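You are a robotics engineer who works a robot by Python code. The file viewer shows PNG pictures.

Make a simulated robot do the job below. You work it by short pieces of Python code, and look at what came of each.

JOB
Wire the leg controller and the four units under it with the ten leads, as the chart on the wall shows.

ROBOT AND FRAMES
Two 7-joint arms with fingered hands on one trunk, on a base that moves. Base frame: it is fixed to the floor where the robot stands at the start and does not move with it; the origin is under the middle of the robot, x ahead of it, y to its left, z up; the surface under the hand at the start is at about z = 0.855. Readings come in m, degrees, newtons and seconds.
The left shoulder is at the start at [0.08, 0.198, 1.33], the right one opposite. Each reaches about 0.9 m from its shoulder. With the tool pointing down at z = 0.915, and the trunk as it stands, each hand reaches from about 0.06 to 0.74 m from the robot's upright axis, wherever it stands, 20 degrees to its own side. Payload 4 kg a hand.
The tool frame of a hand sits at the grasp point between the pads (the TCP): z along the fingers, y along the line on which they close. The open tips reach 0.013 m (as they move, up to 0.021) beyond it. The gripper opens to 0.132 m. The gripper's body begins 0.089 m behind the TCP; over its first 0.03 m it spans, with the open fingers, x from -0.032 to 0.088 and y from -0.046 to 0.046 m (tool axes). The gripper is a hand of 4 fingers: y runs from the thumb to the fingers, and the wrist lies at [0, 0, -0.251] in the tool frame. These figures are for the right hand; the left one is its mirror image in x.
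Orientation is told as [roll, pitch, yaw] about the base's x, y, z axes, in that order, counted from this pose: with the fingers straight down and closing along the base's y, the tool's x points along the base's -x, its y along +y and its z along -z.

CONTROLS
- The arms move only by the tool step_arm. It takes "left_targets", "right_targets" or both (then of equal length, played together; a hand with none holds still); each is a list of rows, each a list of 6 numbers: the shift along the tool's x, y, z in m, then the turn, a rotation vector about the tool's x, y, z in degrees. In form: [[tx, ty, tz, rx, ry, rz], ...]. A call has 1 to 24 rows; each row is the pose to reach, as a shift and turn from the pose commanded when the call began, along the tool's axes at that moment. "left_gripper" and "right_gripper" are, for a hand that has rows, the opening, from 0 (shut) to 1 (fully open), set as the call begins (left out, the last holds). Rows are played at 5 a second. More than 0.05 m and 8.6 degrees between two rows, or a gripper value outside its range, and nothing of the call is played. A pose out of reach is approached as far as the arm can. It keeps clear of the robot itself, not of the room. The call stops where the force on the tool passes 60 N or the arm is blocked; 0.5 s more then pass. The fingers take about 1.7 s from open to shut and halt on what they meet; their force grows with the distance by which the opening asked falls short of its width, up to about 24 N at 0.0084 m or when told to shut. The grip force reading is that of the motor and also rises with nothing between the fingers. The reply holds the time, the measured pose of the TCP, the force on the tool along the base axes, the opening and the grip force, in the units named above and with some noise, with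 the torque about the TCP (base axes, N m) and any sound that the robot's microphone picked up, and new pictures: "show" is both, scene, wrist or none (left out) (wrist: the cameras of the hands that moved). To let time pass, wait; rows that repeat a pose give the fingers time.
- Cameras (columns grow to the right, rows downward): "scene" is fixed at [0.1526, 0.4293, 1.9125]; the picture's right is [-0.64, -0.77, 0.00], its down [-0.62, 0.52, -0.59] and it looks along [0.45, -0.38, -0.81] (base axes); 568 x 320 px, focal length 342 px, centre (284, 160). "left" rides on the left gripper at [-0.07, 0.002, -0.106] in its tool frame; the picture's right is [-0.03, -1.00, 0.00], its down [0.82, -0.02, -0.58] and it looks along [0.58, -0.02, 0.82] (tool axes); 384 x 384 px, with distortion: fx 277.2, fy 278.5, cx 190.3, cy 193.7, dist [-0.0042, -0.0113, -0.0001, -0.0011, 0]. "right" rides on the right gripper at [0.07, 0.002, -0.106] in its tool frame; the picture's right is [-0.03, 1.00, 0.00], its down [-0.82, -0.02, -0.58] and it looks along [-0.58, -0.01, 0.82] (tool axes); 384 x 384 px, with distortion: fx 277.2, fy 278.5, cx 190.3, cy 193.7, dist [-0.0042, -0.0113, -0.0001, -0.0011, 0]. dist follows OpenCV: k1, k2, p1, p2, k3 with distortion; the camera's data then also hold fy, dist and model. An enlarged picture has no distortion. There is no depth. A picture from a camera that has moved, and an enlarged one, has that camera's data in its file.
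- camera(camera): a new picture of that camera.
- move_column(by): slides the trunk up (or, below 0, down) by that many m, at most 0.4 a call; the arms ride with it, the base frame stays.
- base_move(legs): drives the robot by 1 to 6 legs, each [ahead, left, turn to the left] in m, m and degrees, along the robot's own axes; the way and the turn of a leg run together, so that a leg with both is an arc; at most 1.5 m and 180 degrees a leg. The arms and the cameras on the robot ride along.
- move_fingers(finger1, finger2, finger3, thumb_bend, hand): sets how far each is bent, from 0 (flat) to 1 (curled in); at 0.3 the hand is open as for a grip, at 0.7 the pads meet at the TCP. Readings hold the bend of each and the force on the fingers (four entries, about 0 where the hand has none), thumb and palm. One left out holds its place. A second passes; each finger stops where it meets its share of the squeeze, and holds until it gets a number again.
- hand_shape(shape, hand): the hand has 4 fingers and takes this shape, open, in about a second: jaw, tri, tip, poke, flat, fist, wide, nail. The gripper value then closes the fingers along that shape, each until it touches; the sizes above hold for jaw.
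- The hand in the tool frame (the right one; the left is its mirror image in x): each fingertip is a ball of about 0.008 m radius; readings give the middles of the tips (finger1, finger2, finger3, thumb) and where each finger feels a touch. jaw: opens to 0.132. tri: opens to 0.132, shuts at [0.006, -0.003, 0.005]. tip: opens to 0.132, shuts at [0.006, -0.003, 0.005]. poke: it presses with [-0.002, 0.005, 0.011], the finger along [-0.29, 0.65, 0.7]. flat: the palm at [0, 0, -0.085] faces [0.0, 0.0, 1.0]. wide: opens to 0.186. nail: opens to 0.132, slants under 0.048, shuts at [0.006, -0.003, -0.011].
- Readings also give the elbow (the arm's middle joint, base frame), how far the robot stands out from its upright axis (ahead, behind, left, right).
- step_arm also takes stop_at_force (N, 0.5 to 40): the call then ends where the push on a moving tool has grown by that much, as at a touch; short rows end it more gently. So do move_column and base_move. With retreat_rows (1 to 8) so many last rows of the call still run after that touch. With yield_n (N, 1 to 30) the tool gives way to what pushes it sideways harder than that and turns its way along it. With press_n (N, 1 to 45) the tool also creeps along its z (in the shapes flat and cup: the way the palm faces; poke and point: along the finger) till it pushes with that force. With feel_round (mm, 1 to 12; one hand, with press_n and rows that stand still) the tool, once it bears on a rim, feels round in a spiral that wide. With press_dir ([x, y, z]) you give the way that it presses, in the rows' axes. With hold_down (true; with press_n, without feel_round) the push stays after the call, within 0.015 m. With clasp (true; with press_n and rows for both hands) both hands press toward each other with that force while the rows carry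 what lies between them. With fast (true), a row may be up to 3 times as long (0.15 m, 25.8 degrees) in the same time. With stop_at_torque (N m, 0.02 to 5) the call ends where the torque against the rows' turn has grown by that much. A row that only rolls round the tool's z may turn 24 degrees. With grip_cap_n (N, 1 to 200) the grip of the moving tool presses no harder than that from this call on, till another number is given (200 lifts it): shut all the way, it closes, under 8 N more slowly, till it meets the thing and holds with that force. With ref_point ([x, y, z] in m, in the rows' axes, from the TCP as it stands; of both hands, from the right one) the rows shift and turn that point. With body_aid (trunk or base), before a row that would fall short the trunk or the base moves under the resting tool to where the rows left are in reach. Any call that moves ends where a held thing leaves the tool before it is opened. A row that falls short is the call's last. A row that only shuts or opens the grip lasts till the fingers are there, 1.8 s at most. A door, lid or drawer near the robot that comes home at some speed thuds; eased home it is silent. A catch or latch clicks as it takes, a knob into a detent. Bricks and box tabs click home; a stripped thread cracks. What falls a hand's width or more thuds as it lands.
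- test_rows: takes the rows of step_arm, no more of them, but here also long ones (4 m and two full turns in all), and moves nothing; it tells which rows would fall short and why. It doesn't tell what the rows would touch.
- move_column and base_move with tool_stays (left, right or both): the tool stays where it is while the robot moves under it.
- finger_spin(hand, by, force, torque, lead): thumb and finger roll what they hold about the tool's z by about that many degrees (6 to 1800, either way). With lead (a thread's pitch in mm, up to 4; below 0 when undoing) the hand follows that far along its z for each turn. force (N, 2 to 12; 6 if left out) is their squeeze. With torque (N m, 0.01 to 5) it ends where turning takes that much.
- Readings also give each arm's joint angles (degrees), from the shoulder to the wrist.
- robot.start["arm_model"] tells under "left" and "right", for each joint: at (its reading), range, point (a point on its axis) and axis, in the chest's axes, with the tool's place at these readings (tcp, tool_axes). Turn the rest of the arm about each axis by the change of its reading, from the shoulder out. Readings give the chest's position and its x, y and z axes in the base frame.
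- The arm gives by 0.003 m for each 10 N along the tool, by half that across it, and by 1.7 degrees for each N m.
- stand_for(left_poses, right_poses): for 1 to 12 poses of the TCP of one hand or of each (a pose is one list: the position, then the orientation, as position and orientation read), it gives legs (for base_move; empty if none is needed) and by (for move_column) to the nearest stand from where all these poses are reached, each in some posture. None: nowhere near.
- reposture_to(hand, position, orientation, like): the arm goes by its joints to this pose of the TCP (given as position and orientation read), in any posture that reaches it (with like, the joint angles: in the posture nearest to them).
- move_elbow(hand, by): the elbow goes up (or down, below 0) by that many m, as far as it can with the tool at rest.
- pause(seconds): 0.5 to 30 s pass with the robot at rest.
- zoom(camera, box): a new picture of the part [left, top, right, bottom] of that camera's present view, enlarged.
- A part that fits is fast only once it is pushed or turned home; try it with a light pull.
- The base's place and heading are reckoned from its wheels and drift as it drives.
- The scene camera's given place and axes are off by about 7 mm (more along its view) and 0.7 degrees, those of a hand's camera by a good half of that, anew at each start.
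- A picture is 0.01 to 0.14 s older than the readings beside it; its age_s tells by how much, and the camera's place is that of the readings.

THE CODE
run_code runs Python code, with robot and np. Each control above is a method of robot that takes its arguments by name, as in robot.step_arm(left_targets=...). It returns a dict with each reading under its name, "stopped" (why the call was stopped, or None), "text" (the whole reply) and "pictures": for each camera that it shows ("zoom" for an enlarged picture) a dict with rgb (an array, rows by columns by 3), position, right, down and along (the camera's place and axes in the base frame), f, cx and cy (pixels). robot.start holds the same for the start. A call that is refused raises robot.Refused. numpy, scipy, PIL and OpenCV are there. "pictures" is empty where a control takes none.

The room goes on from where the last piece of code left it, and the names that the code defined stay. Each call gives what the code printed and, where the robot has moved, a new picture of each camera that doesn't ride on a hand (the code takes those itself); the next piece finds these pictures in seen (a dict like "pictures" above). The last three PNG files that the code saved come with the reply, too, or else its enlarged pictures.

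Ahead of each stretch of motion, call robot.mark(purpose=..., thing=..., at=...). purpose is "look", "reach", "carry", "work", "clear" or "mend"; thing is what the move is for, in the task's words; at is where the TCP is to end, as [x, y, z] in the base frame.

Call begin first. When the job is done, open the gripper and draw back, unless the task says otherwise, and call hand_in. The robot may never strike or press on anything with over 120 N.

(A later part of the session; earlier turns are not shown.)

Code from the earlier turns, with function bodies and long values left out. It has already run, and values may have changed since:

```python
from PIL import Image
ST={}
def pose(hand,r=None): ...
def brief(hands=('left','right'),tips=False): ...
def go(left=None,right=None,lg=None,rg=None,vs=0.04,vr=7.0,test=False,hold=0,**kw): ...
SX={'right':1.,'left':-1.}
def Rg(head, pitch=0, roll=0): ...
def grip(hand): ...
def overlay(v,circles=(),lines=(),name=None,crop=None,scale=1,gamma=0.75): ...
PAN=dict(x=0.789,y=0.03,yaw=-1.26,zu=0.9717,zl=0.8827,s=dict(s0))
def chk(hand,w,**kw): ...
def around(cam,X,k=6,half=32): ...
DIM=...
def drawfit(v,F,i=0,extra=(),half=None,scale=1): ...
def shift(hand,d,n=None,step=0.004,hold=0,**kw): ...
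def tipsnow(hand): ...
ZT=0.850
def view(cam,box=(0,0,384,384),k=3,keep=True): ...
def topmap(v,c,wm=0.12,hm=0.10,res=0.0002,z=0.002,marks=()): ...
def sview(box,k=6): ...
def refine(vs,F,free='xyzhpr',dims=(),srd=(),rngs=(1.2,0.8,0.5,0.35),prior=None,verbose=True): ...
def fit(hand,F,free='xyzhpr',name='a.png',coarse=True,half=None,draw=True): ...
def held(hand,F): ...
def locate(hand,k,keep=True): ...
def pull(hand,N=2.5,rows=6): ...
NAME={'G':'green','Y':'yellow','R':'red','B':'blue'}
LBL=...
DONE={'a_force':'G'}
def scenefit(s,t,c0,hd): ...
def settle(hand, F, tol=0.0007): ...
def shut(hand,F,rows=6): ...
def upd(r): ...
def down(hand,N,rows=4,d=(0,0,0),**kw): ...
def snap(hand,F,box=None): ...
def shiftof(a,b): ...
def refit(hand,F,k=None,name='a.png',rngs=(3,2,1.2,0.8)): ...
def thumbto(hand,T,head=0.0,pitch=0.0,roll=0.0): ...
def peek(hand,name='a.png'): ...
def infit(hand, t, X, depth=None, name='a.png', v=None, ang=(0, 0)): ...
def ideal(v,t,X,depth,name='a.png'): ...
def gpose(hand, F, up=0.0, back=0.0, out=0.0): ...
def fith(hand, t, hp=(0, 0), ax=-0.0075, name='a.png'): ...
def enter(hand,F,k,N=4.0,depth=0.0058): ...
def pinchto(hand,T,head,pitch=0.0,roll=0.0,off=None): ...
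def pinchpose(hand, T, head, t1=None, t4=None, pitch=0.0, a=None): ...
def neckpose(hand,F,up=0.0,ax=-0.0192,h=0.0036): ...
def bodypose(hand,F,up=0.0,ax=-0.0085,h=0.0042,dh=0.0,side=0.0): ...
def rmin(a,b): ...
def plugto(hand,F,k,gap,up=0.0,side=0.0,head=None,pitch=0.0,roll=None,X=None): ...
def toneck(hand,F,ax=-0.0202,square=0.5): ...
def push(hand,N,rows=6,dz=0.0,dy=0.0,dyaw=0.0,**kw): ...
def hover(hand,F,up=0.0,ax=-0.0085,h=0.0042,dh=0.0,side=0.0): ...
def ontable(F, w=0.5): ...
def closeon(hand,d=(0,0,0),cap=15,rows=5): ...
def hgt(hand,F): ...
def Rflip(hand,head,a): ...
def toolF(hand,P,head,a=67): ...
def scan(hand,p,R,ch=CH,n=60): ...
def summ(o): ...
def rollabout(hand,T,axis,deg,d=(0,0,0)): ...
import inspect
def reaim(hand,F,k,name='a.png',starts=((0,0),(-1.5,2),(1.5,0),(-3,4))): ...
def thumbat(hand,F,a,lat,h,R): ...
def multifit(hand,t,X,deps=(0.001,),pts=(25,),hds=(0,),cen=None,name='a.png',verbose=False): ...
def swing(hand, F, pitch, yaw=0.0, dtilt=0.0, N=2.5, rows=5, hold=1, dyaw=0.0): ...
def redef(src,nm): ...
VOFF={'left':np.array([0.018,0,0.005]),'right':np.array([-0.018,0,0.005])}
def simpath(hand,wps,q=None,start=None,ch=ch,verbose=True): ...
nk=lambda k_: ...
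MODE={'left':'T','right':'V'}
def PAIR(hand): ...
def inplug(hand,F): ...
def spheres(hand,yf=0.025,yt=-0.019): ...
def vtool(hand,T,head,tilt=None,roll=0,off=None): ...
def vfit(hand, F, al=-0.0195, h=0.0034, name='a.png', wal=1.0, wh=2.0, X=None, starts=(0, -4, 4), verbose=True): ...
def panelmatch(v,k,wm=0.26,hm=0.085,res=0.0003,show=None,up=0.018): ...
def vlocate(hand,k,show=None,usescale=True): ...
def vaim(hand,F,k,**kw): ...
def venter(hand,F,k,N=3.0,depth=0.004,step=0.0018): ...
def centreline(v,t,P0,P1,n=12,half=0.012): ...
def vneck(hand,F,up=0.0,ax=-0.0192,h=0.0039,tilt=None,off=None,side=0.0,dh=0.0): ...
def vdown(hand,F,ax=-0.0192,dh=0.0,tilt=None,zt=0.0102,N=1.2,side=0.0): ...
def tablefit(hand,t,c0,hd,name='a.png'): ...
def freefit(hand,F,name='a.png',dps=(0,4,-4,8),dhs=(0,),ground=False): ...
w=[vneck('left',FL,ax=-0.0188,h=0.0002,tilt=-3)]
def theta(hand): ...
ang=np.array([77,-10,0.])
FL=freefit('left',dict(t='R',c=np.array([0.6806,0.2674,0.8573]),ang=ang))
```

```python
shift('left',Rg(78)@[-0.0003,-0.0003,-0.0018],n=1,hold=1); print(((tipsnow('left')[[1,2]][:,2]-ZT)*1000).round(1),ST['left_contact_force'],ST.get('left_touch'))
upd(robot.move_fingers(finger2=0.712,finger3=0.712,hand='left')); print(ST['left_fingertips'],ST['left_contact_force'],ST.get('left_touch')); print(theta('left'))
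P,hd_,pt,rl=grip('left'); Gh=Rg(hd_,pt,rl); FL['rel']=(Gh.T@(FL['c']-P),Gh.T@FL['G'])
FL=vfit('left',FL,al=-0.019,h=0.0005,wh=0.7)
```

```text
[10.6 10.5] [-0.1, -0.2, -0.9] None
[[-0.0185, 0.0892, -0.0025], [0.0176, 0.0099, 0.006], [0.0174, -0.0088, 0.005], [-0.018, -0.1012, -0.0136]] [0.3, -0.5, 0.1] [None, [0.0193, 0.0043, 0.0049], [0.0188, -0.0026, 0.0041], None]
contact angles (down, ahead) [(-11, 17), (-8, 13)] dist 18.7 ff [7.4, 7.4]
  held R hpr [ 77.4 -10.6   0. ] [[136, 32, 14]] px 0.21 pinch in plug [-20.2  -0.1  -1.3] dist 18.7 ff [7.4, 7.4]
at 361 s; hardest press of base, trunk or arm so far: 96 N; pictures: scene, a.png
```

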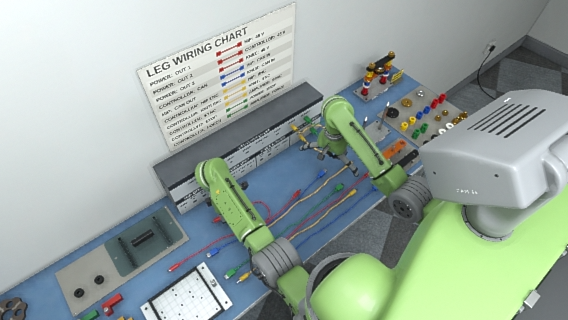

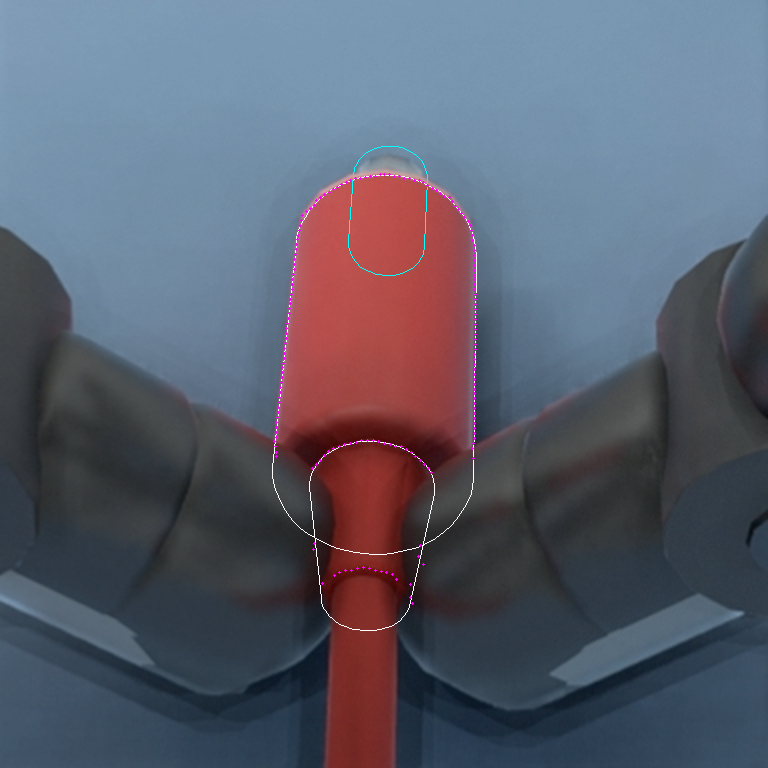

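```python
off=np.array(ST['left_fingertips'])[[1,2]].mean(0); T=tipsnow('left')[[1,2]].mean(0); k='p_1'
w=[vtool('left',T+[-0.001,-0.002,0.018],74,2,off=off),vtool('left',[0.682,0.222,0.892],58,6,off=off),vtool('left',[0.698,0.182,0.888],25,7.5,off=off),vtool('left',[0.716,0.171,0.8785],0,7.8,off=off)]
chk('left',w)
robot.mark(purpose='carry',thing='red plug to POWER OUT 1',at=w[-1][0].tolist())
go(left=w,vs=0.014,vr=6.5,hold=1); brief(('left',)); print(theta('left'))
NECK=dict(al=-0.020,h=-0.0013,wh=0.7)
FL=vaim('left',FL,k,**NECK)
```

```text
left clearance mm {'panel': (2.1, 'f1_0'), 'table': (6.9, 'f2_0')}
t 364.3 stopped: None
  left [0.699  0.1711 0.881 ] [0.2, 7.9, -179.7] F [-0.3, 0.0, -0.3] open 0.1754 grip 7.1 ff [0.0, 7.1, 7.1, 0.0, 0.0, 0.0] q [ -11.    8.   53.   45.   40. -121.  -37.]
   ["left joints allow a turn about the tool's z of: [140.0, -220.0]", 'hardest press of base, trunk or arm so far: 96 N', 'stops so far: 1']
contact angles (down, ahead) [(-7, 17), (-15, 27)] dist 18.7 ff [7.1, 7.1]
  p_1 match [3.4  1.77] scale -0.79% roll -0.01 cc 0.94 area 50 | seen ([3.24, 1.39], np.float64(6.8), np.float64(6.6)) -> off map (x,y,z) [ 1.22 -3.2  -2.15]
  held R hpr [ 2.  -0.2  0. ] [[134, 30, 10]] px 0.16 pinch in plug [-19.9   0.1  -1.7] dist 18.7 ff [7.1, 7.1]
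  tip rel (in,left,up) [-17.31   2.89   1.16]
at 364 s; hardest press of base, trunk or arm so far: 96 N; pictures: scene, a.png
```

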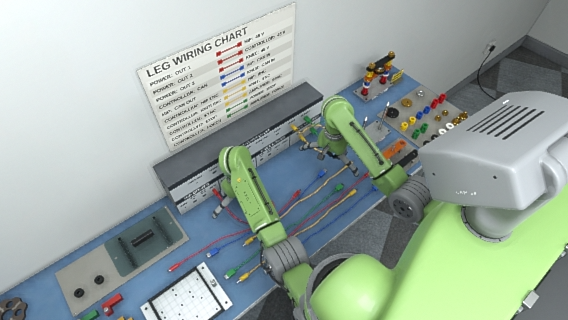

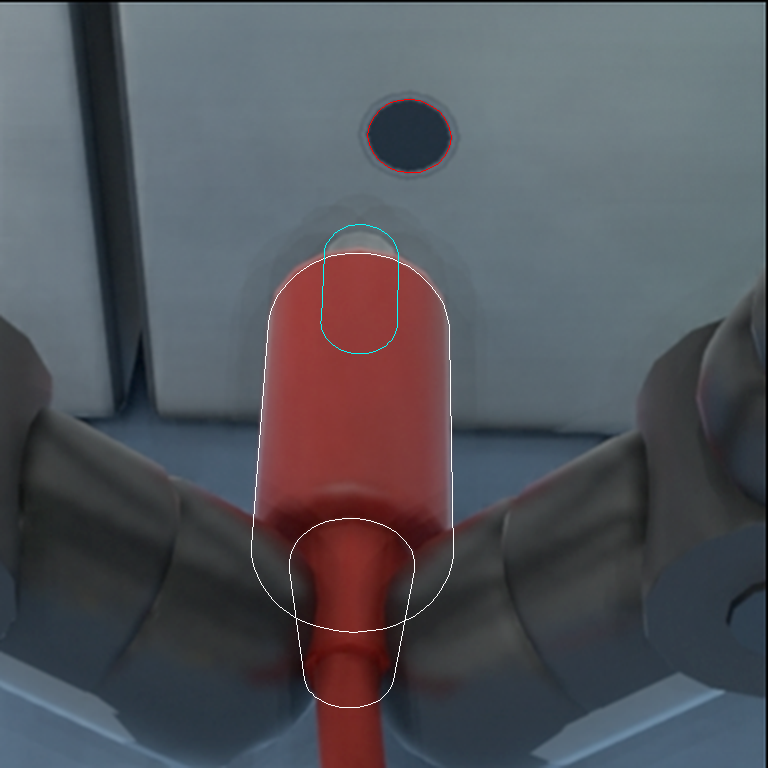

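```python
w=[plugto('left',FL,k,0.003,X=FL['X'])]; chk('left',w)
go(left=w,vs=0.008,hold=2); FL=vaim('left',FL,k,**NECK)
```

```text
left clearance mm {'panel': (23.5, 'box'), 'table': (18.2, 'f2_0')}
  p_1 match [2.57 1.39] scale -0.25% roll -0.24 cc 0.93 area 47 -> off map (x,y,z) [ 0.35 -2.43 -1.28]
  held R hpr [-0.5 -0.8  0. ] [[135, 26, 15]] px 0.17 pinch in plug [-20.1   0.1  -1.9] dist 18.7 ff [7.2, 7.2]
  tip rel (in,left,up) [-2.47 -0.27  0.07]
at 365 s; hardest press of base, trunk or arm so far: 96 N; pictures: scene, a.png
```

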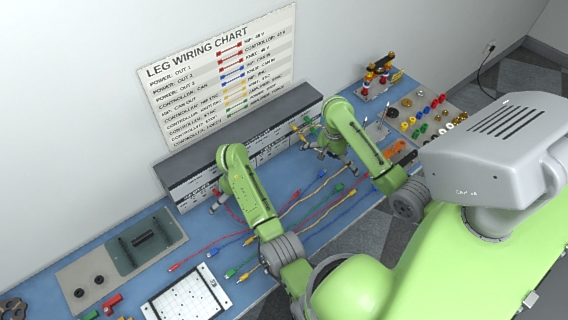

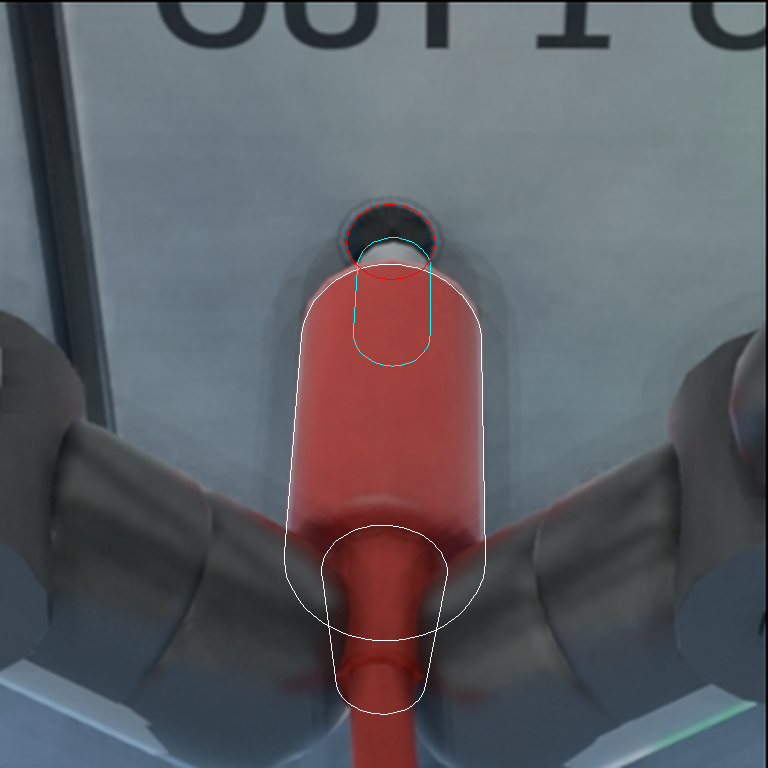

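```python
redef(inspect.getsource(venter).replace("step=0.0018):","step=0.0018,**kw):").replace("return vaim(hand,F,k)","print('  ',theta(hand)); return vaim(hand,F,k,**kw)"),'venter')
FL['e']=FL['e']+[0,0,0.0003]
FL=venter('left',FL,k,N=4.0,depth=0.005,**NECK)
```

```text
enter: moved [ 4.6  0.1 -0.6] F [-2.2, 0.1, -0.8] ff [0.1, 7.3, 7.3, 0.0, 0.0, 0.1] [] stopped in row 5 ( of 5 [None, [0.0189, 0.0038, 0.0053], [0.0194, -0.0031, 0.0046], None]
   contact angles (down, ahead) [(-7, 12), (-4, 19)] dist 18.7 ff [7.3, 7.3]
  p_1 match [2.84 0.66] scale -0.27% roll -0.25 cc 0.93 area 45 -> off map (x,y,z) [ 0.37 -2.7  -0.57]
  held R hpr [-0.6  4.3  0. ] [[128, 23, 13]] px 0.13 pinch in plug [-20.    0.2  -1.3] dist 18.7 ff [7.3, 7.3]
  tip rel (in,left,up) [1.71 0.04 1.98]
at 367 s; hardest press of base, trunk or arm so far: 96 N; pictures: scene, a.png
```

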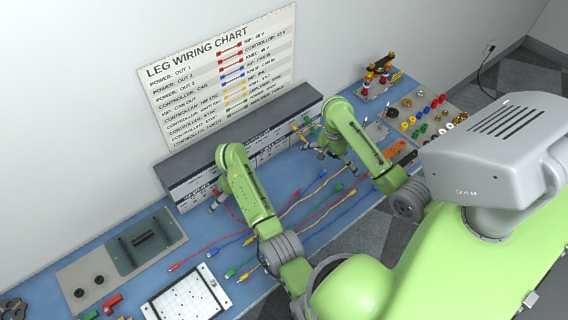

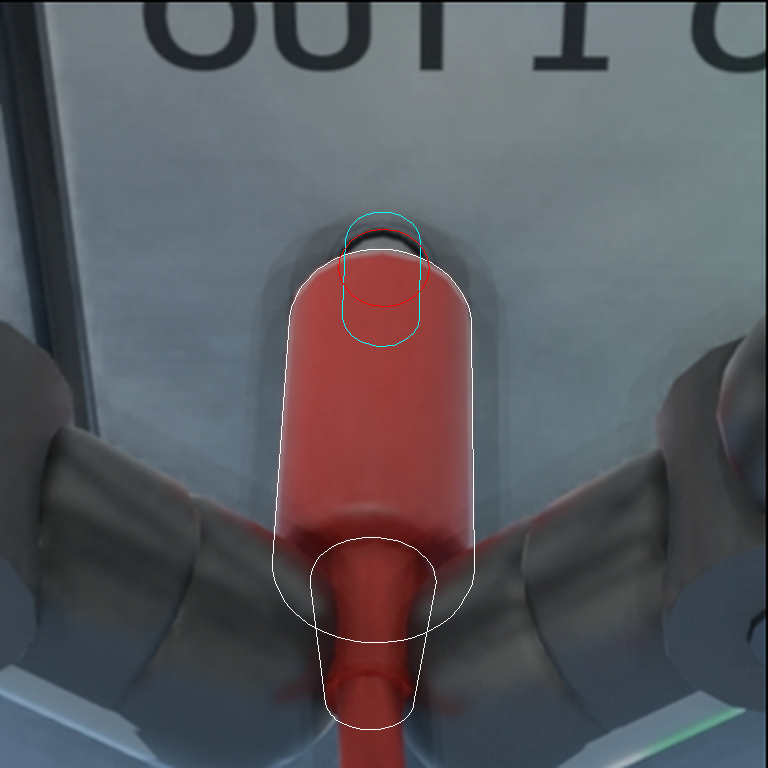

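```python
print(((tipsnow('left')[[1,2]].mean(0)-FL['X'])*1000).round(1))
ok=push('left',16,rows=9,dz=0.0008); print(theta('left'))
X,v=vlocate('left',k); print(((tipsnow('left')[[1,2]].mean(0)-X)*1000).round(1))
F=multifit('left','R',X,deps=(0.005,0.0075,0.010),pts=(-2,1,3),hds=(0,),cen=X+[-0.02,0,0])
```

```text
[-40.5   0.6  -2.5]
push: moved [ 4.8  0.2 -1.6] F [-14.7, 0.3, -1.7] mean [-11.0, 0.63, -0.46] ff [0.0, 9.6, 12.7, 0.0, 0.0, 0.0] [] None [None, [0.02, 0.0052, 0.0033], [0.0217, -0.0043, 0.0047], None]
  tips to panel mm [75.1 35.2 34.5 69.2] [[-0.0185, 0.0892, -0.0025], [0.0178, 0.0099, 0.0052], [0.0179, -0.0079, 0.0051], [-0.018, -0.1012, -0.0136]]
contact angles (down, ahead) [(-22, 25), (-6, 47)] dist 17.8 ff [9.6, 12.7]
  p_1 match [2.51 1.35] scale -0.35% roll -0.26 cc 0.93 area 43 -> off map (x,y,z) [ 0.46 -2.38 -1.33]
[-35.9   0.5  -3.4]
  tip rel [4.28 0.06 1.12] hp [-0.3  3.7] [[136, 16, 15]] px 0.18 tips [[-18.2, -8.7, -1.9], [-17.5, 9.1, -1.8]] h 1.88 along -17.8 dist 17.8
at 369 s; hardest press of base, trunk or arm so far: 96 N; pictures: scene, a.png
```

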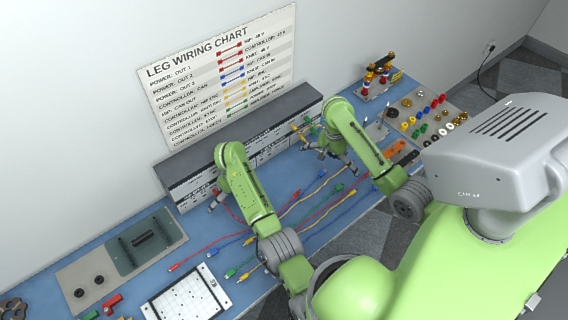

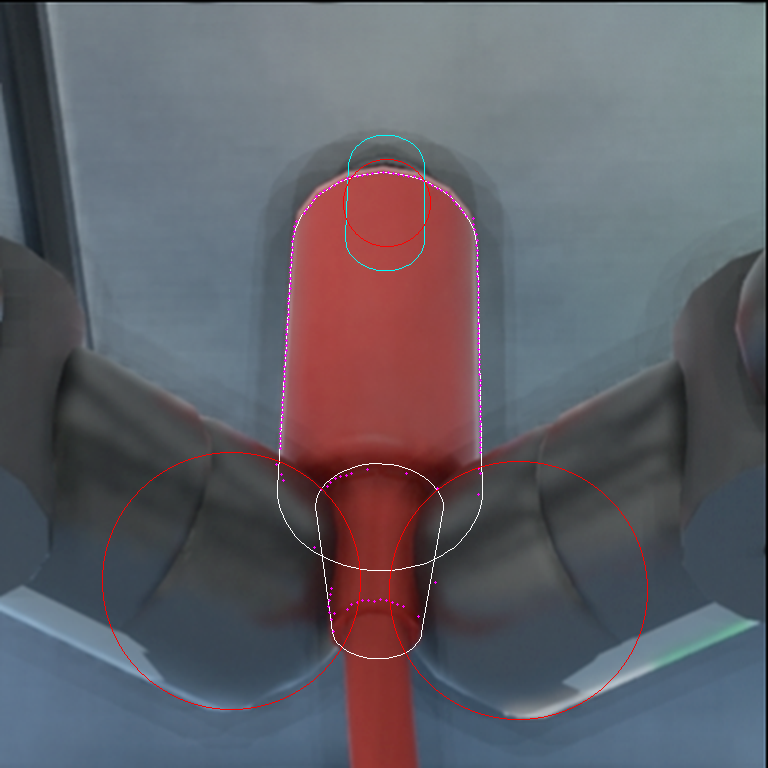

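```python
ok=push('left',16,rows=7,dz=0.0024,dy=-0.0002); print(theta('left'))
X,v=vlocate('left',k); print(((tipsnow('left')[[1,2]].mean(0)-X)*1000).round(1))
F=multifit('left','R',X,deps=(0.005,0.0075,0.010),pts=(-2,1,3),hds=(0,),cen=X+[-0.02,0,0])
```

```text
push: moved [3.5 0.9 4.3] F [-15.0, -1.1, 0.4] mean [-11.86, 0.4, -0.29] ff [0.0, 10.0, 12.4, 0.0, 0.1, 0.0] ['heard: snap'] None [None, [0.0196, 0.005, 0.0054], [0.0221, -0.0041, 0.0061], None]
  tips to panel mm [71.8 31.7 31.  65.5] [[-0.0185, 0.0892, -0.0025], [0.0178, 0.0099, 0.0052], [0.0179, -0.0079, 0.0051], [-0.018, -0.1012, -0.0136]]
contact angles (down, ahead) [(2, 20), (15, 48)] dist 17.8 ff [10.0, 12.4]
  p_1 match [1.4  0.28] scale -0.09% roll -0.35 cc 0.91 area 47 -> off map (x,y,z) [ 0.11 -1.27 -0.01]
[-32.    0.3  -0.4]
  tip rel [ 8.44 -0.    1.39] hp [-0.2  0.4] [[134, 26, 16]] px 0.23 tips [[-18.3, -8.7, -1.6], [-17.6, 9.1, -1.5]] h 1.55 along -17.9 dist 17.8
at 370 s; hardest press of base, trunk or arm so far: 96 N; pictures: scene, a.png
```

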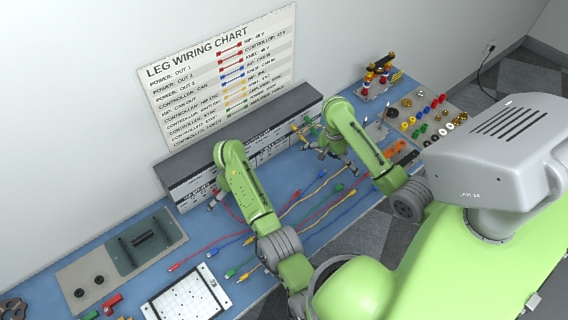

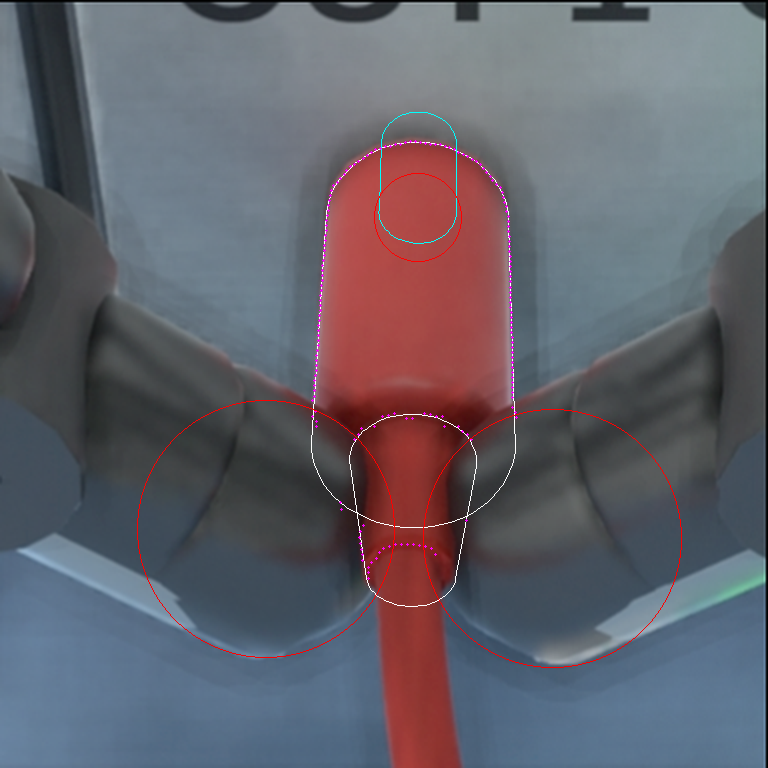

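```python
def seated(hand,t,k,X=None,name='a.png'):
    # depth of a plug in its socket, with its axis tied to the socket's axis
    if X is None: X,_=vlocate(hand,k) if MODE[hand]=='V' else locate(hand,k)
    d=DIM[t]; Gn=Rg(PAN['yaw']); v=around(hand,X+[-0.02,0,0],k=4,half=48); res=[]
    for dep in(d['tl'],d['tl']-0.002,d['tl']+0.0015,d['tl']-0.004):
        F=dict(t=t,c=X+Gn@[dep-d['tl']-d['L']/2,0,0],ang=np.array([PAN['yaw'],0,0.]))
        try: F=refine([v],F,free='xy',rngs=(1.5,1.0,0.7,0.5,0.35),verbose=False); res.append((np.dot(F['n'][0],[1,1.5,2])/(0.7+F['rms']),F))
        except Exception: pass
    F=max(res,key=lambda a:a[0])[1]; F['v']=v; F['e']=(F['c']+F['G']@[d['L']/2+d['tl'],0,0]-X)@Gn
    print('  %s: in by %.1f of %.1f mm'%(k,F['e'][0]*1000,d['tl']*1000),F['n'],'px %.2f'%F['rms'])
    if name: Image.fromarray(drawfit(v,F,0,scale=2)).save(name)
    return F
def vrelease(hand,t,k,num=0.66,N=2.0):
    robot.mark(purpose='work',thing=NAME[t]+' plug in '+LBL[k]+', light pull',at=list(ST[hand+'_position']))
    pull(hand,N=N,rows=7)
    robot.mark(purpose='clear',thing=NAME[t]+' plug in '+LBL[k],at=(pose(hand)[0]+[-0.02,0,0.04]).tolist())
    upd(robot.move_fingers(finger2=num,finger3=num,hand=hand)); print(ST[hand+'_fingertips'][1:3],ST[hand+'_contact_force'],ST.get(hand+'_touch'))
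    return seated(hand,t,k)
F=vrelease('left','R','p_1')
```

```text
pull: moved mm [-1.  -2.5  0.7] F [3.5, 0.3, -1.4] mean [-0.1, 0.48, -1.11] [] None
[[0.0177, 0.0166, 0.0049], [0.0175, -0.0154, 0.0052]] [1.1, -0.1, 0.7] None
  p_1 match [3.2  1.31] scale -0.79% roll -0.30 cc 0.93 area 50 -> off map (x,y,z) [ 1.05 -3.05 -1.73]
  p_1: in by 10.9 of 9.5 mm [[171, 42, 7]] px 0.70
at 373 s; hardest press of base, trunk or arm so far: 96 N; pictures: scene, a.png
```

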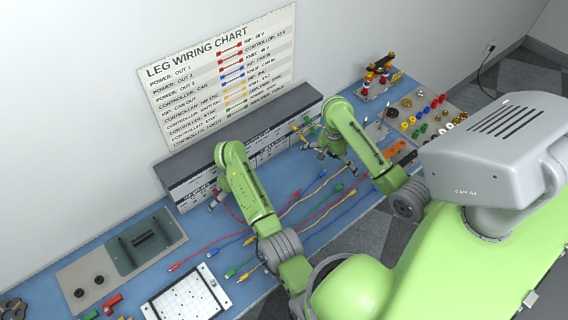

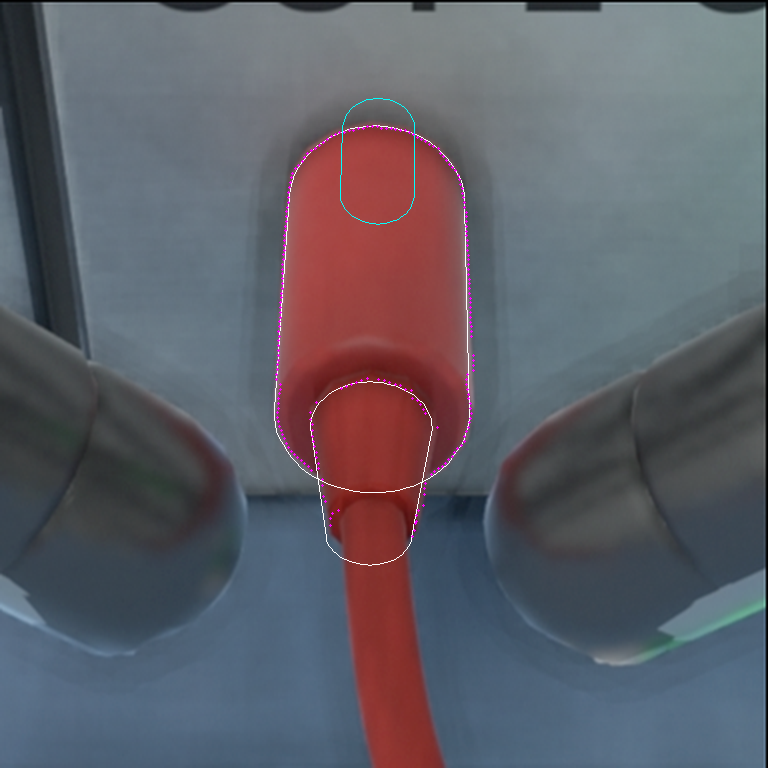

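```python
DONE['p_1']='R'
p,R=pose('left')
w=[(p+[-0.006,0,0.025],R),vtool('left',[0.69,0.20,0.96],10),vtool('left',[0.63,0.44,1.0],80,2)]
chk('left',w)
robot.mark(purpose='clear',thing='red plug in POWER OUT 1',at=w[-1][0].tolist())
go(left=w,vs=0.04,vr=8); brief(('left',))
def tmap(name='b.png',c=(0.59,0.08),wm=0.95,hm=0.42,res=0.0007,box=(140,100,424,313),k=3):
    s=sview(box,k=k); Image.fromarray(topmap(s,c,wm=wm,hm=hm,res=res)).save(name); return s
s=tmap()
```

```text
left clearance mm {'panel': (15.2, 'box'), 'table': (26.6, 'f3_0')}
t 376.0 stopped: None
  left [0.6242 0.4235 1.0049] [0.0, 1.9, -99.8] F [-0.1, -0.4, 0.4] open 0.1753 grip 0.1 ff [0.0, 0.1, 0.0, 0.0, 0.1, 0.1] q [  18.    2.   90.   22.   58. -147.   31.]
   ["left joints allow a turn about the tool's z of: [210.0, -140.0]", 'hardest press of base, trunk or arm so far: 96 N', 'stops so far: 1']
at 376 s; hardest press of base, trunk or arm so far: 96 N; pictures: scene, b.png
```

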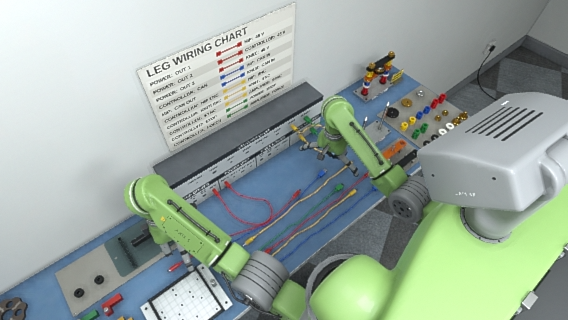

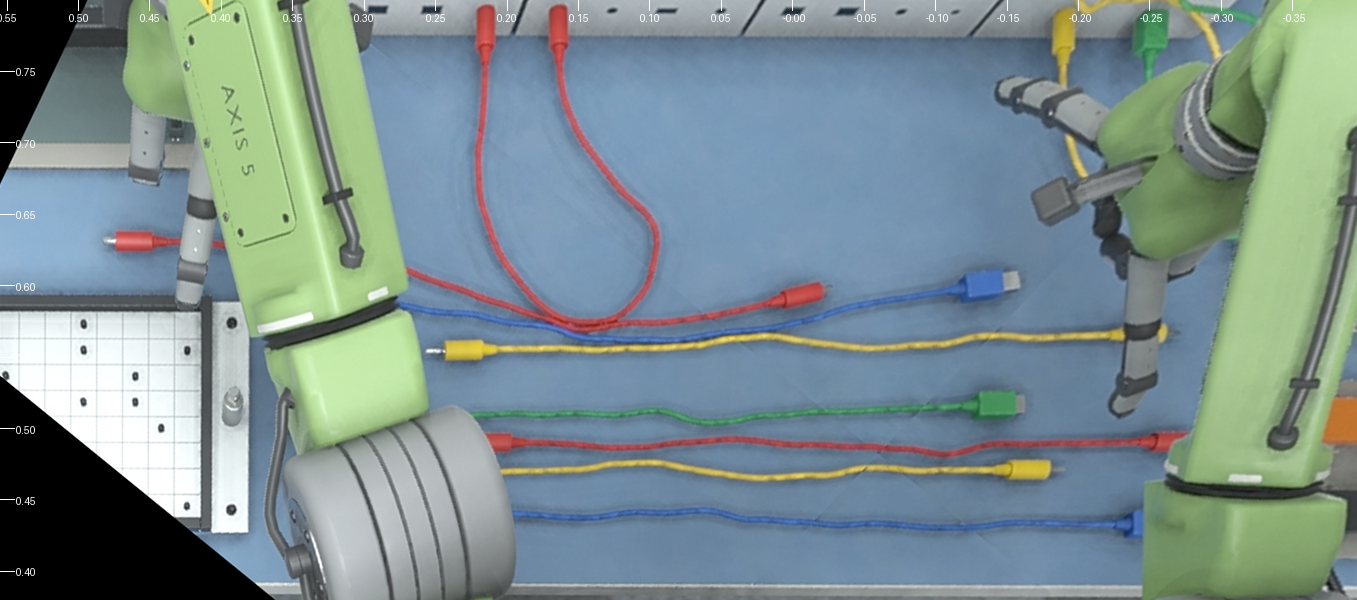

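```python
s=sview((215,195,309,248),k=6); overlay(s,name='a.png',scale=2)
s2=sview((262,160,356,213),k=6); overlay(s2,name='b.png',scale=2)
FR=scenefit(s2,'R',(0.593,-0.007),-78); FB=scenefit(s2,'B',(0.599,-0.133),-85)
Image.fromarray(topmap(s2,(0.60,-0.07),wm=0.26,hm=0.14,res=0.0002)).save('c.png')
```

```text
R c [ 0.5916 -0.0037  0.8565] head/pitch/roll [-76.8   0.    0. ] {} med px 0.25 [161]
B c [ 0.5977 -0.1288  0.8565] head/pitch/roll [-82.3   0.    0. ] {} med px 0.13 [160]
at 376 s; hardest press of base, trunk or arm so far: 96 N; pictures: a.png, b.png, c.png
```

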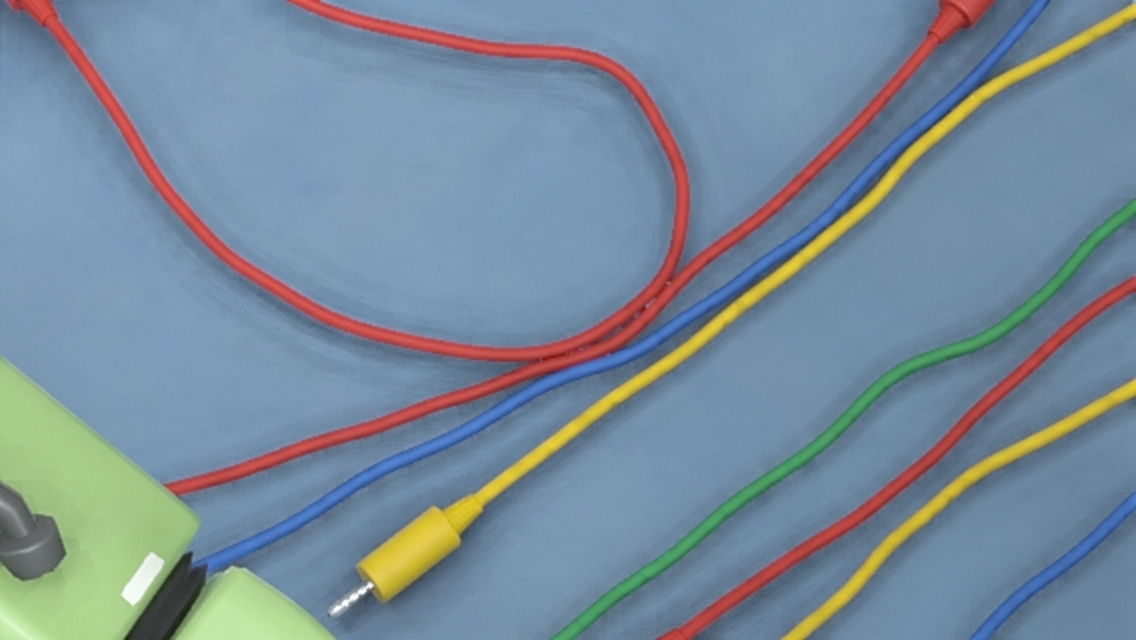

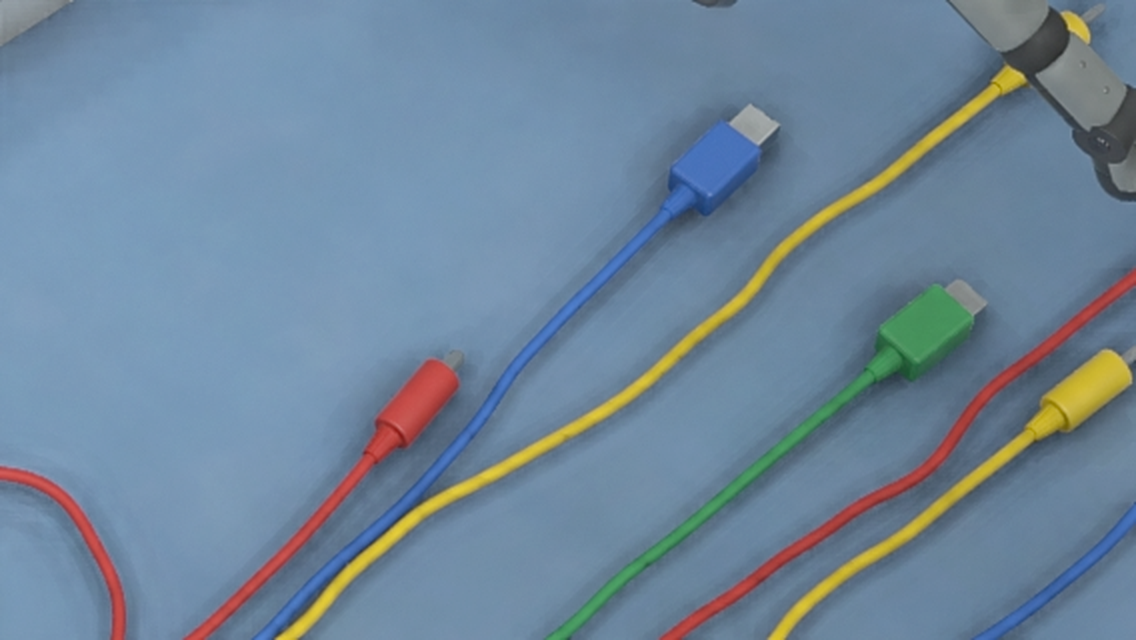

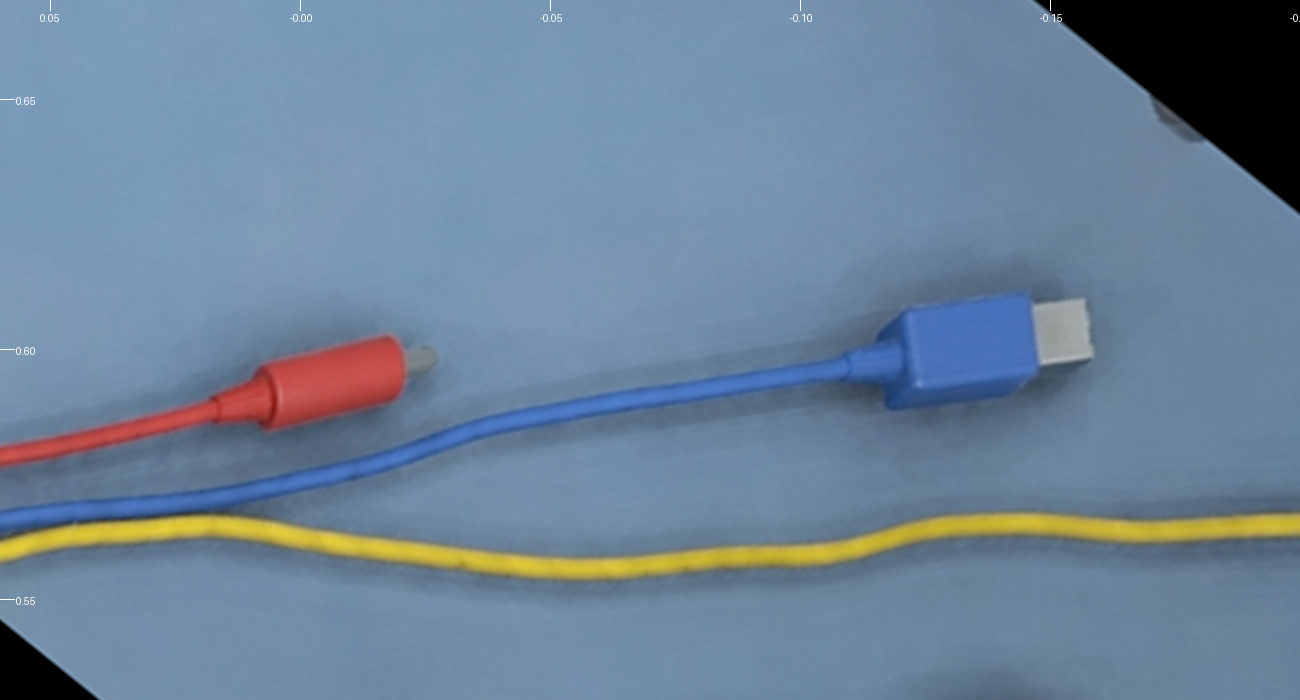

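```python
FOFF=np.array([0.0,-0.0022,0.0])   # scene map -> robot frame since the base shift
def vhover(hand,F,t,up=0.022,ax=-0.0085,tilt=1,via=(),other=None,side=0.0):
    F=dict(F,c=F['c']+FOFF); w=list(via)+[vneck(hand,F,up=up,ax=ax,tilt=tilt,side=side,off=VOFF[hand])]; chk(hand,w)
    kw={hand:w}
    if other: kw['left' if hand=='right' else 'right']=other
    go(**kw,vs=0.04,vr=8,hold=1); brief((hand,),tips=True); return tablefit(hand,t,F['c'],F['ang'][0])
def tz(hand): return ((tipsnow(hand)[[1,2]][:,2]-ZT)*1000).round(1)
def vdown(hand,F,ax=-0.0085,tilt=1,side=0.0,dh=0.0,zt=0.0103):
    C=F['v']['position']; d=F['c']-C; c=0.5*F['c']+0.5*(C+d*((0.8560-C[2])/d[2])); Fh=dict(F,c=np.r_[c[:2],ZT],ang=np.array([F['ang'][0],0,0]))
    w=[vneck(hand,Fh,up=0.009,ax=ax,h=zt,dh=dh,tilt=tilt,side=side*0.3),vneck(hand,Fh,up=0.003,ax=ax,h=zt,dh=dh,tilt=tilt,side=side),vneck(hand,Fh,up=0.0,ax=ax,h=zt,dh=dh,tilt=tilt,side=side)]
    go(**{hand:w},vs=0.007,hold=1)
    for i in range(3):
        print('  tips over table',tz(hand),'F',ST[hand+'_contact_force'],'touch',ST.get(hand+'_touch'))
        tc=ST.get(hand+'_touch') or []; tp=ST[hand+'_fingertips']
        if any(q is not None and q[2]-tp[j][2]>0.006 for j,q in enumerate(tc)): break
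        if i<2: shift(hand,[0,0,-0.0007],n=1,hold=1)
    return tablefit(hand,F['t'],F['c']+Rg(F['ang'][0])@[0,side*0.5,0],F['ang'][0])
robot.mark(purpose='reach',thing='red plug, right end of the second red lead',at=vneck('right',FR,ax=-0.0085)[0].tolist())
upd(robot.move_fingers(finger2=0.653,finger3=0.653,hand='right'))
FR=vhover('right',FR,'R',side=0.001)
```

```text
right clearance mm {'table': (24.4, 'f2_0')}
t 378.5 stopped: None
  right [0.5853 0.0208 0.8902] [-0.1, -0.7, -76.7] F [-0.1, 0.2, 0.5] open 0.188 grip 0.1 ff [0.1, 0.0, 0.0, 0.0, 0.0, 0.0] q [ -21.  -14.   81.   38.   48. -132.   55.]
    tips [[0.0178, 0.1005, -0.0118], [-0.0175, 0.0156, 0.005], [-0.018, -0.0163, 0.0045], [0.019, -0.1009, -0.0136]] [0.03, 0.65, 0.65, 0.0]
   ["right joints allow a turn about the tool's z of: [120.0, -250.0]", 'hardest press of base, trunk or arm so far: 96 N', 'stops so far: 1']
R [ 0.5912 -0.0049  0.8581] head -76.9 [[174, 49, 13]] px 0.13 tips [[-8.9, 15.7, 27.3], [-8.3, -16.2, 27.9]]
at 378 s; hardest press of base, trunk or arm so far: 96 N; pictures: scene, a.png
```

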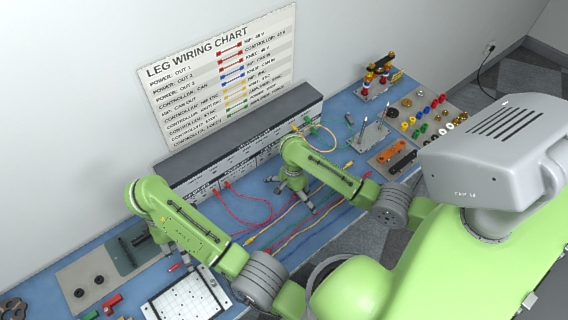

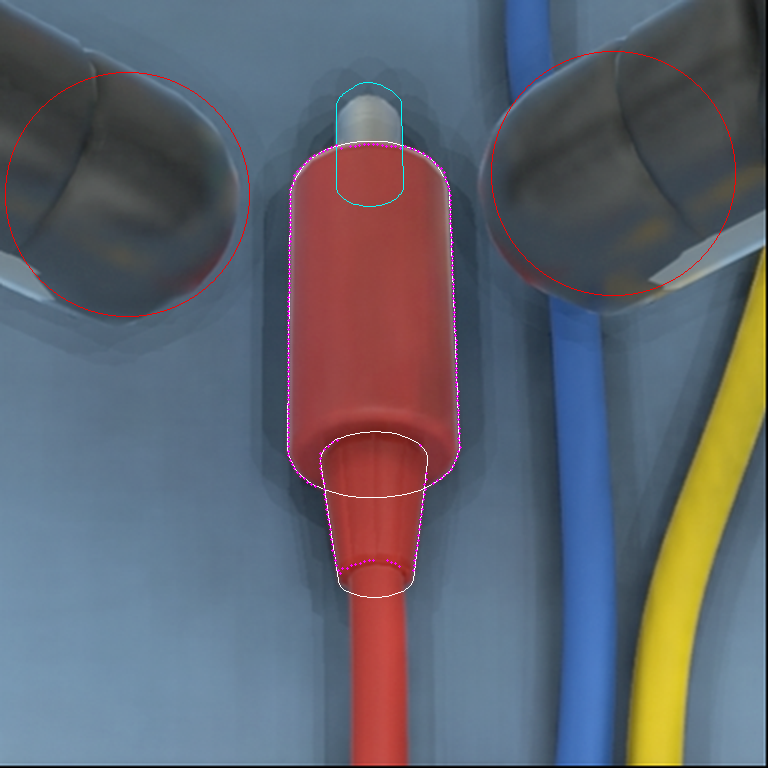

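```python
FR=vdown('right',FR,side=0.005)
```

```text
tips over table [9.3 9.7] F [-0.3, -0.8, 1.2] touch [None, None, [-0.014, -0.0138, 0.0141], None]
R [ 0.5956 -0.0057  0.8557] head -77.4 [[156, 51, 19]] px 0.28 tips [[-8.7, 17.2, 3.6], [-8.0, -14.7, 4.0]]
at 380 s; hardest press of base, trunk or arm so far: 96 N; pictures: scene, a.png
```

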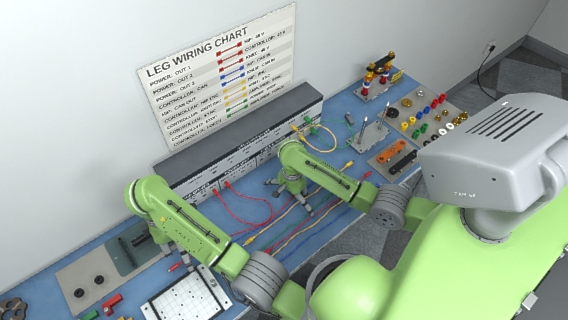

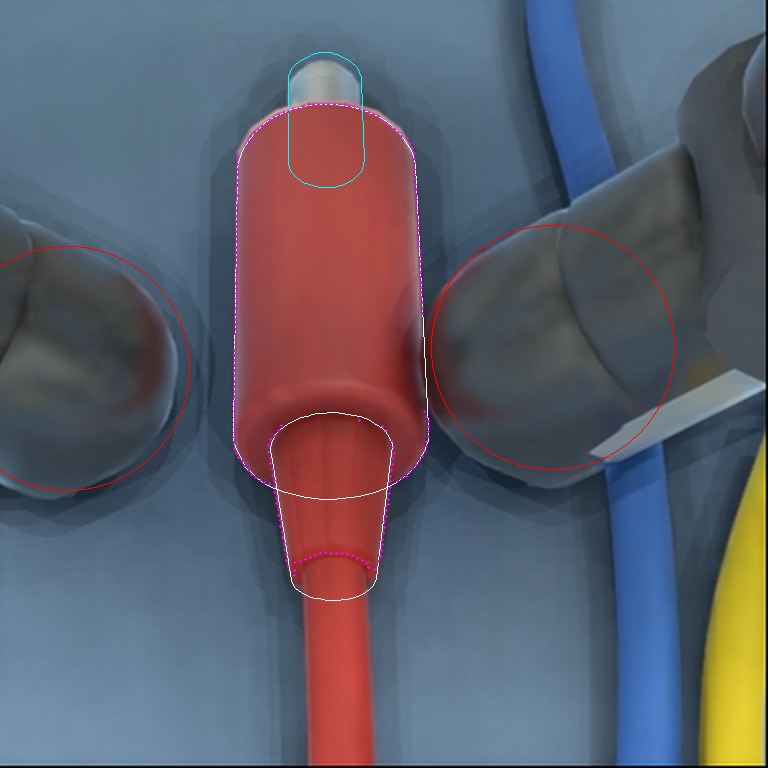

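```python
def vclose(hand,F,num=0.72,need=4.0):
    upd(robot.move_fingers(finger2=num,finger3=num,hand=hand)); print(theta(hand),ST[hand+'_fingertips'][1:3],'F',ST[hand+'_contact_force'])
    F=fit(hand,F,free='xyzhp',coarse=True); print(hgt(hand,F)); return F
FR=vclose('right',FR)
```

```text
contact angles (down, ahead) [(27, 8), (44, -12)] dist 21.1 ff [6.2, 10.3] [[-0.0176, 0.0079, 0.0052], [-0.0177, -0.0132, 0.0063]] F [0.5, -0.5, 3.7]
R c [ 0.5955 -0.0049  0.8569] hpr [-77.   -0.8   0. ] {} {} med px 0.23 [[126, 39, 19]]
  pinch in plug mm [-43.6   1.7   2.5] plug-in-hand hpr [-0.  48.  -0.2] tips [[-8.0, 9.6, 3.6], [-7.9, -11.5, 2.4]]
h 3.05 along -8.0 dist 21.1
at 381 s; hardest press of base, trunk or arm so far: 96 N; pictures: scene, a.png
```

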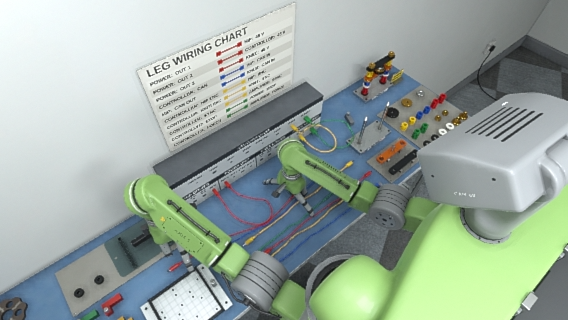

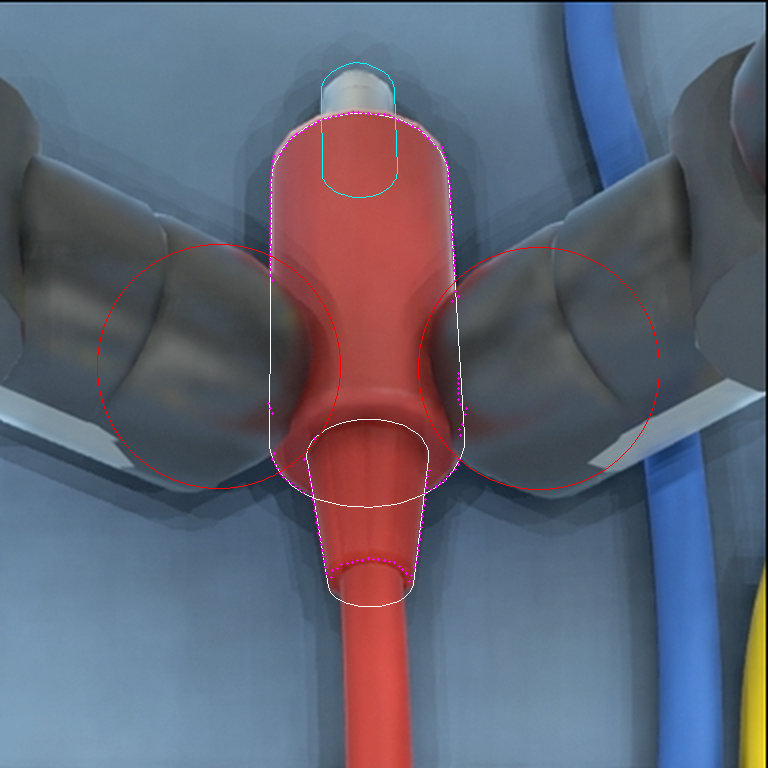

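```python
robot.mark(purpose='carry',thing='red plug over the blue plug, to grip it on its axis',at=[0.602,-0.16,0.868])
shift('right',Rg(-77)@[0.003,0,0.009],n=3); print(theta('right'),ST['right_fingertips'][1:3],'F',ST['right_contact_force'],ST['stopped'])
FR=fit('right',held('right',FR),free='xyzhp',coarse=True); print(hgt('right',FR))
```

```text
contact angles (down, ahead) [(29, 0), (4, -4)] dist 23.4 ff [5.4, 5.6] [[-0.018, 0.0079, 0.0049], [-0.0177, -0.0154, 0.0075]] F [-0.1, -0.1, -0.3] None
R c [ 0.595  -0.0072  0.8626] hpr [-77.   -1.4   0. ] {} {} med px 0.22 [[127, 39, 18]]
  pinch in plug mm [-43.    2.4   2.4] plug-in-hand hpr [-0.  47.5 -0.2] tips [[-7.1, 10.3, 4.0], [-7.3, -12.9, 1.3]]
h 2.83 along -7.2 dist 23.4
at 382 s; hardest press of base, trunk or arm so far: 96 N; pictures: scene, a.png
```

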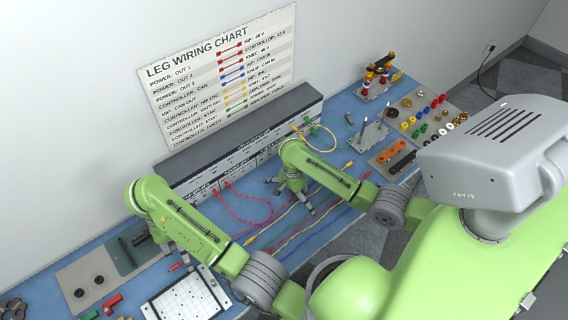

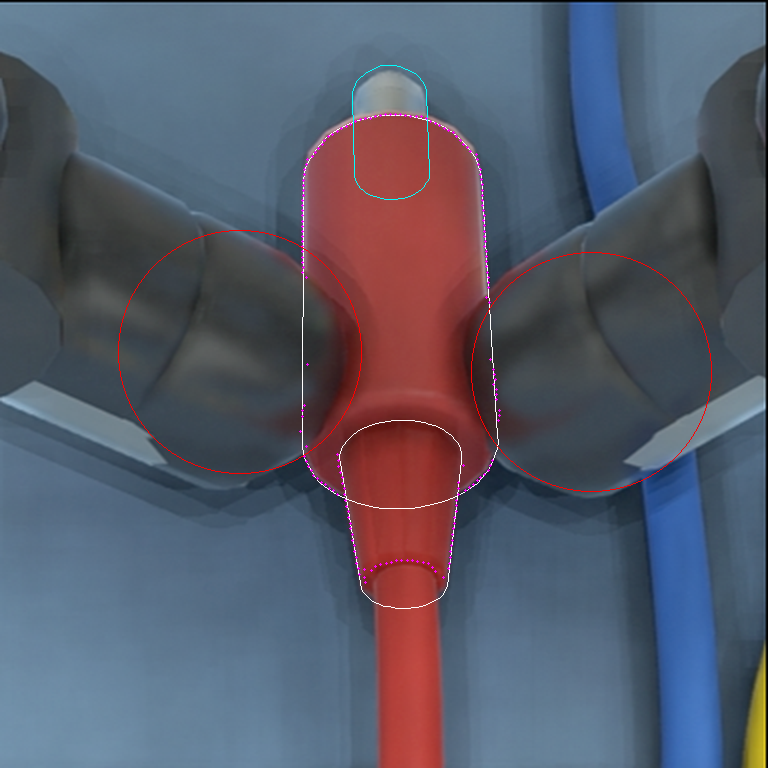

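```python
off=np.array(ST['right_fingertips'])[[1,2]].mean(0)
Bc=FB['c']+FOFF; u=Rg(-82.3)[:,0]
w=[vtool('right',[0.599,-0.04,0.880],-80,0,off=off),vtool('right',np.r_[(Bc+u*0.040)[:2],0.880],-82.3,-4,off=off),vtool('right',np.r_[(Bc+u*0.052)[:2],0.867],-82.3,-7,off=off)]
chk('right',w); go(right=w,vs=0.018,vr=4,hold=1); print(theta('right'),tz('right'),ST['stopped'],ST['right_contact_force'])
FR=fit('right',held('right',FR),free='xyzhp',coarse=True); print(hgt('right',FR),(FR['c']+FR['G']@[0.012,0,-0.00645])[2]-ZT)
vv=view('right',k=2,keep=False); overlay(vv,name='b.png')
```

```text
right clearance mm {'table': (7.7, 'f3_0')}
contact angles (down, ahead) [(32, 8), (9, 6)] dist 23.2 ff [5.5, 6.2] [19.7 16.8] None [0.3, 0.1, -0.5]
R c [ 0.6064 -0.1887  0.864 ] hpr [-83.2 -15.1  -0.3] {} {} med px 0.29 [[110, 34, 1]]
  pinch in plug mm [-43.7   2.7  -2.7] plug-in-hand hpr [-1.1 41.6  0.8] tips [[-9.0, 10.5, 3.5], [-7.6, -12.5, 0.8]]
h 2.24 along -8.3 dist 23.2 0.004634426350709098
at 385 s; hardest press of base, trunk or arm so far: 96 N; pictures: scene, a.png, b.png
```

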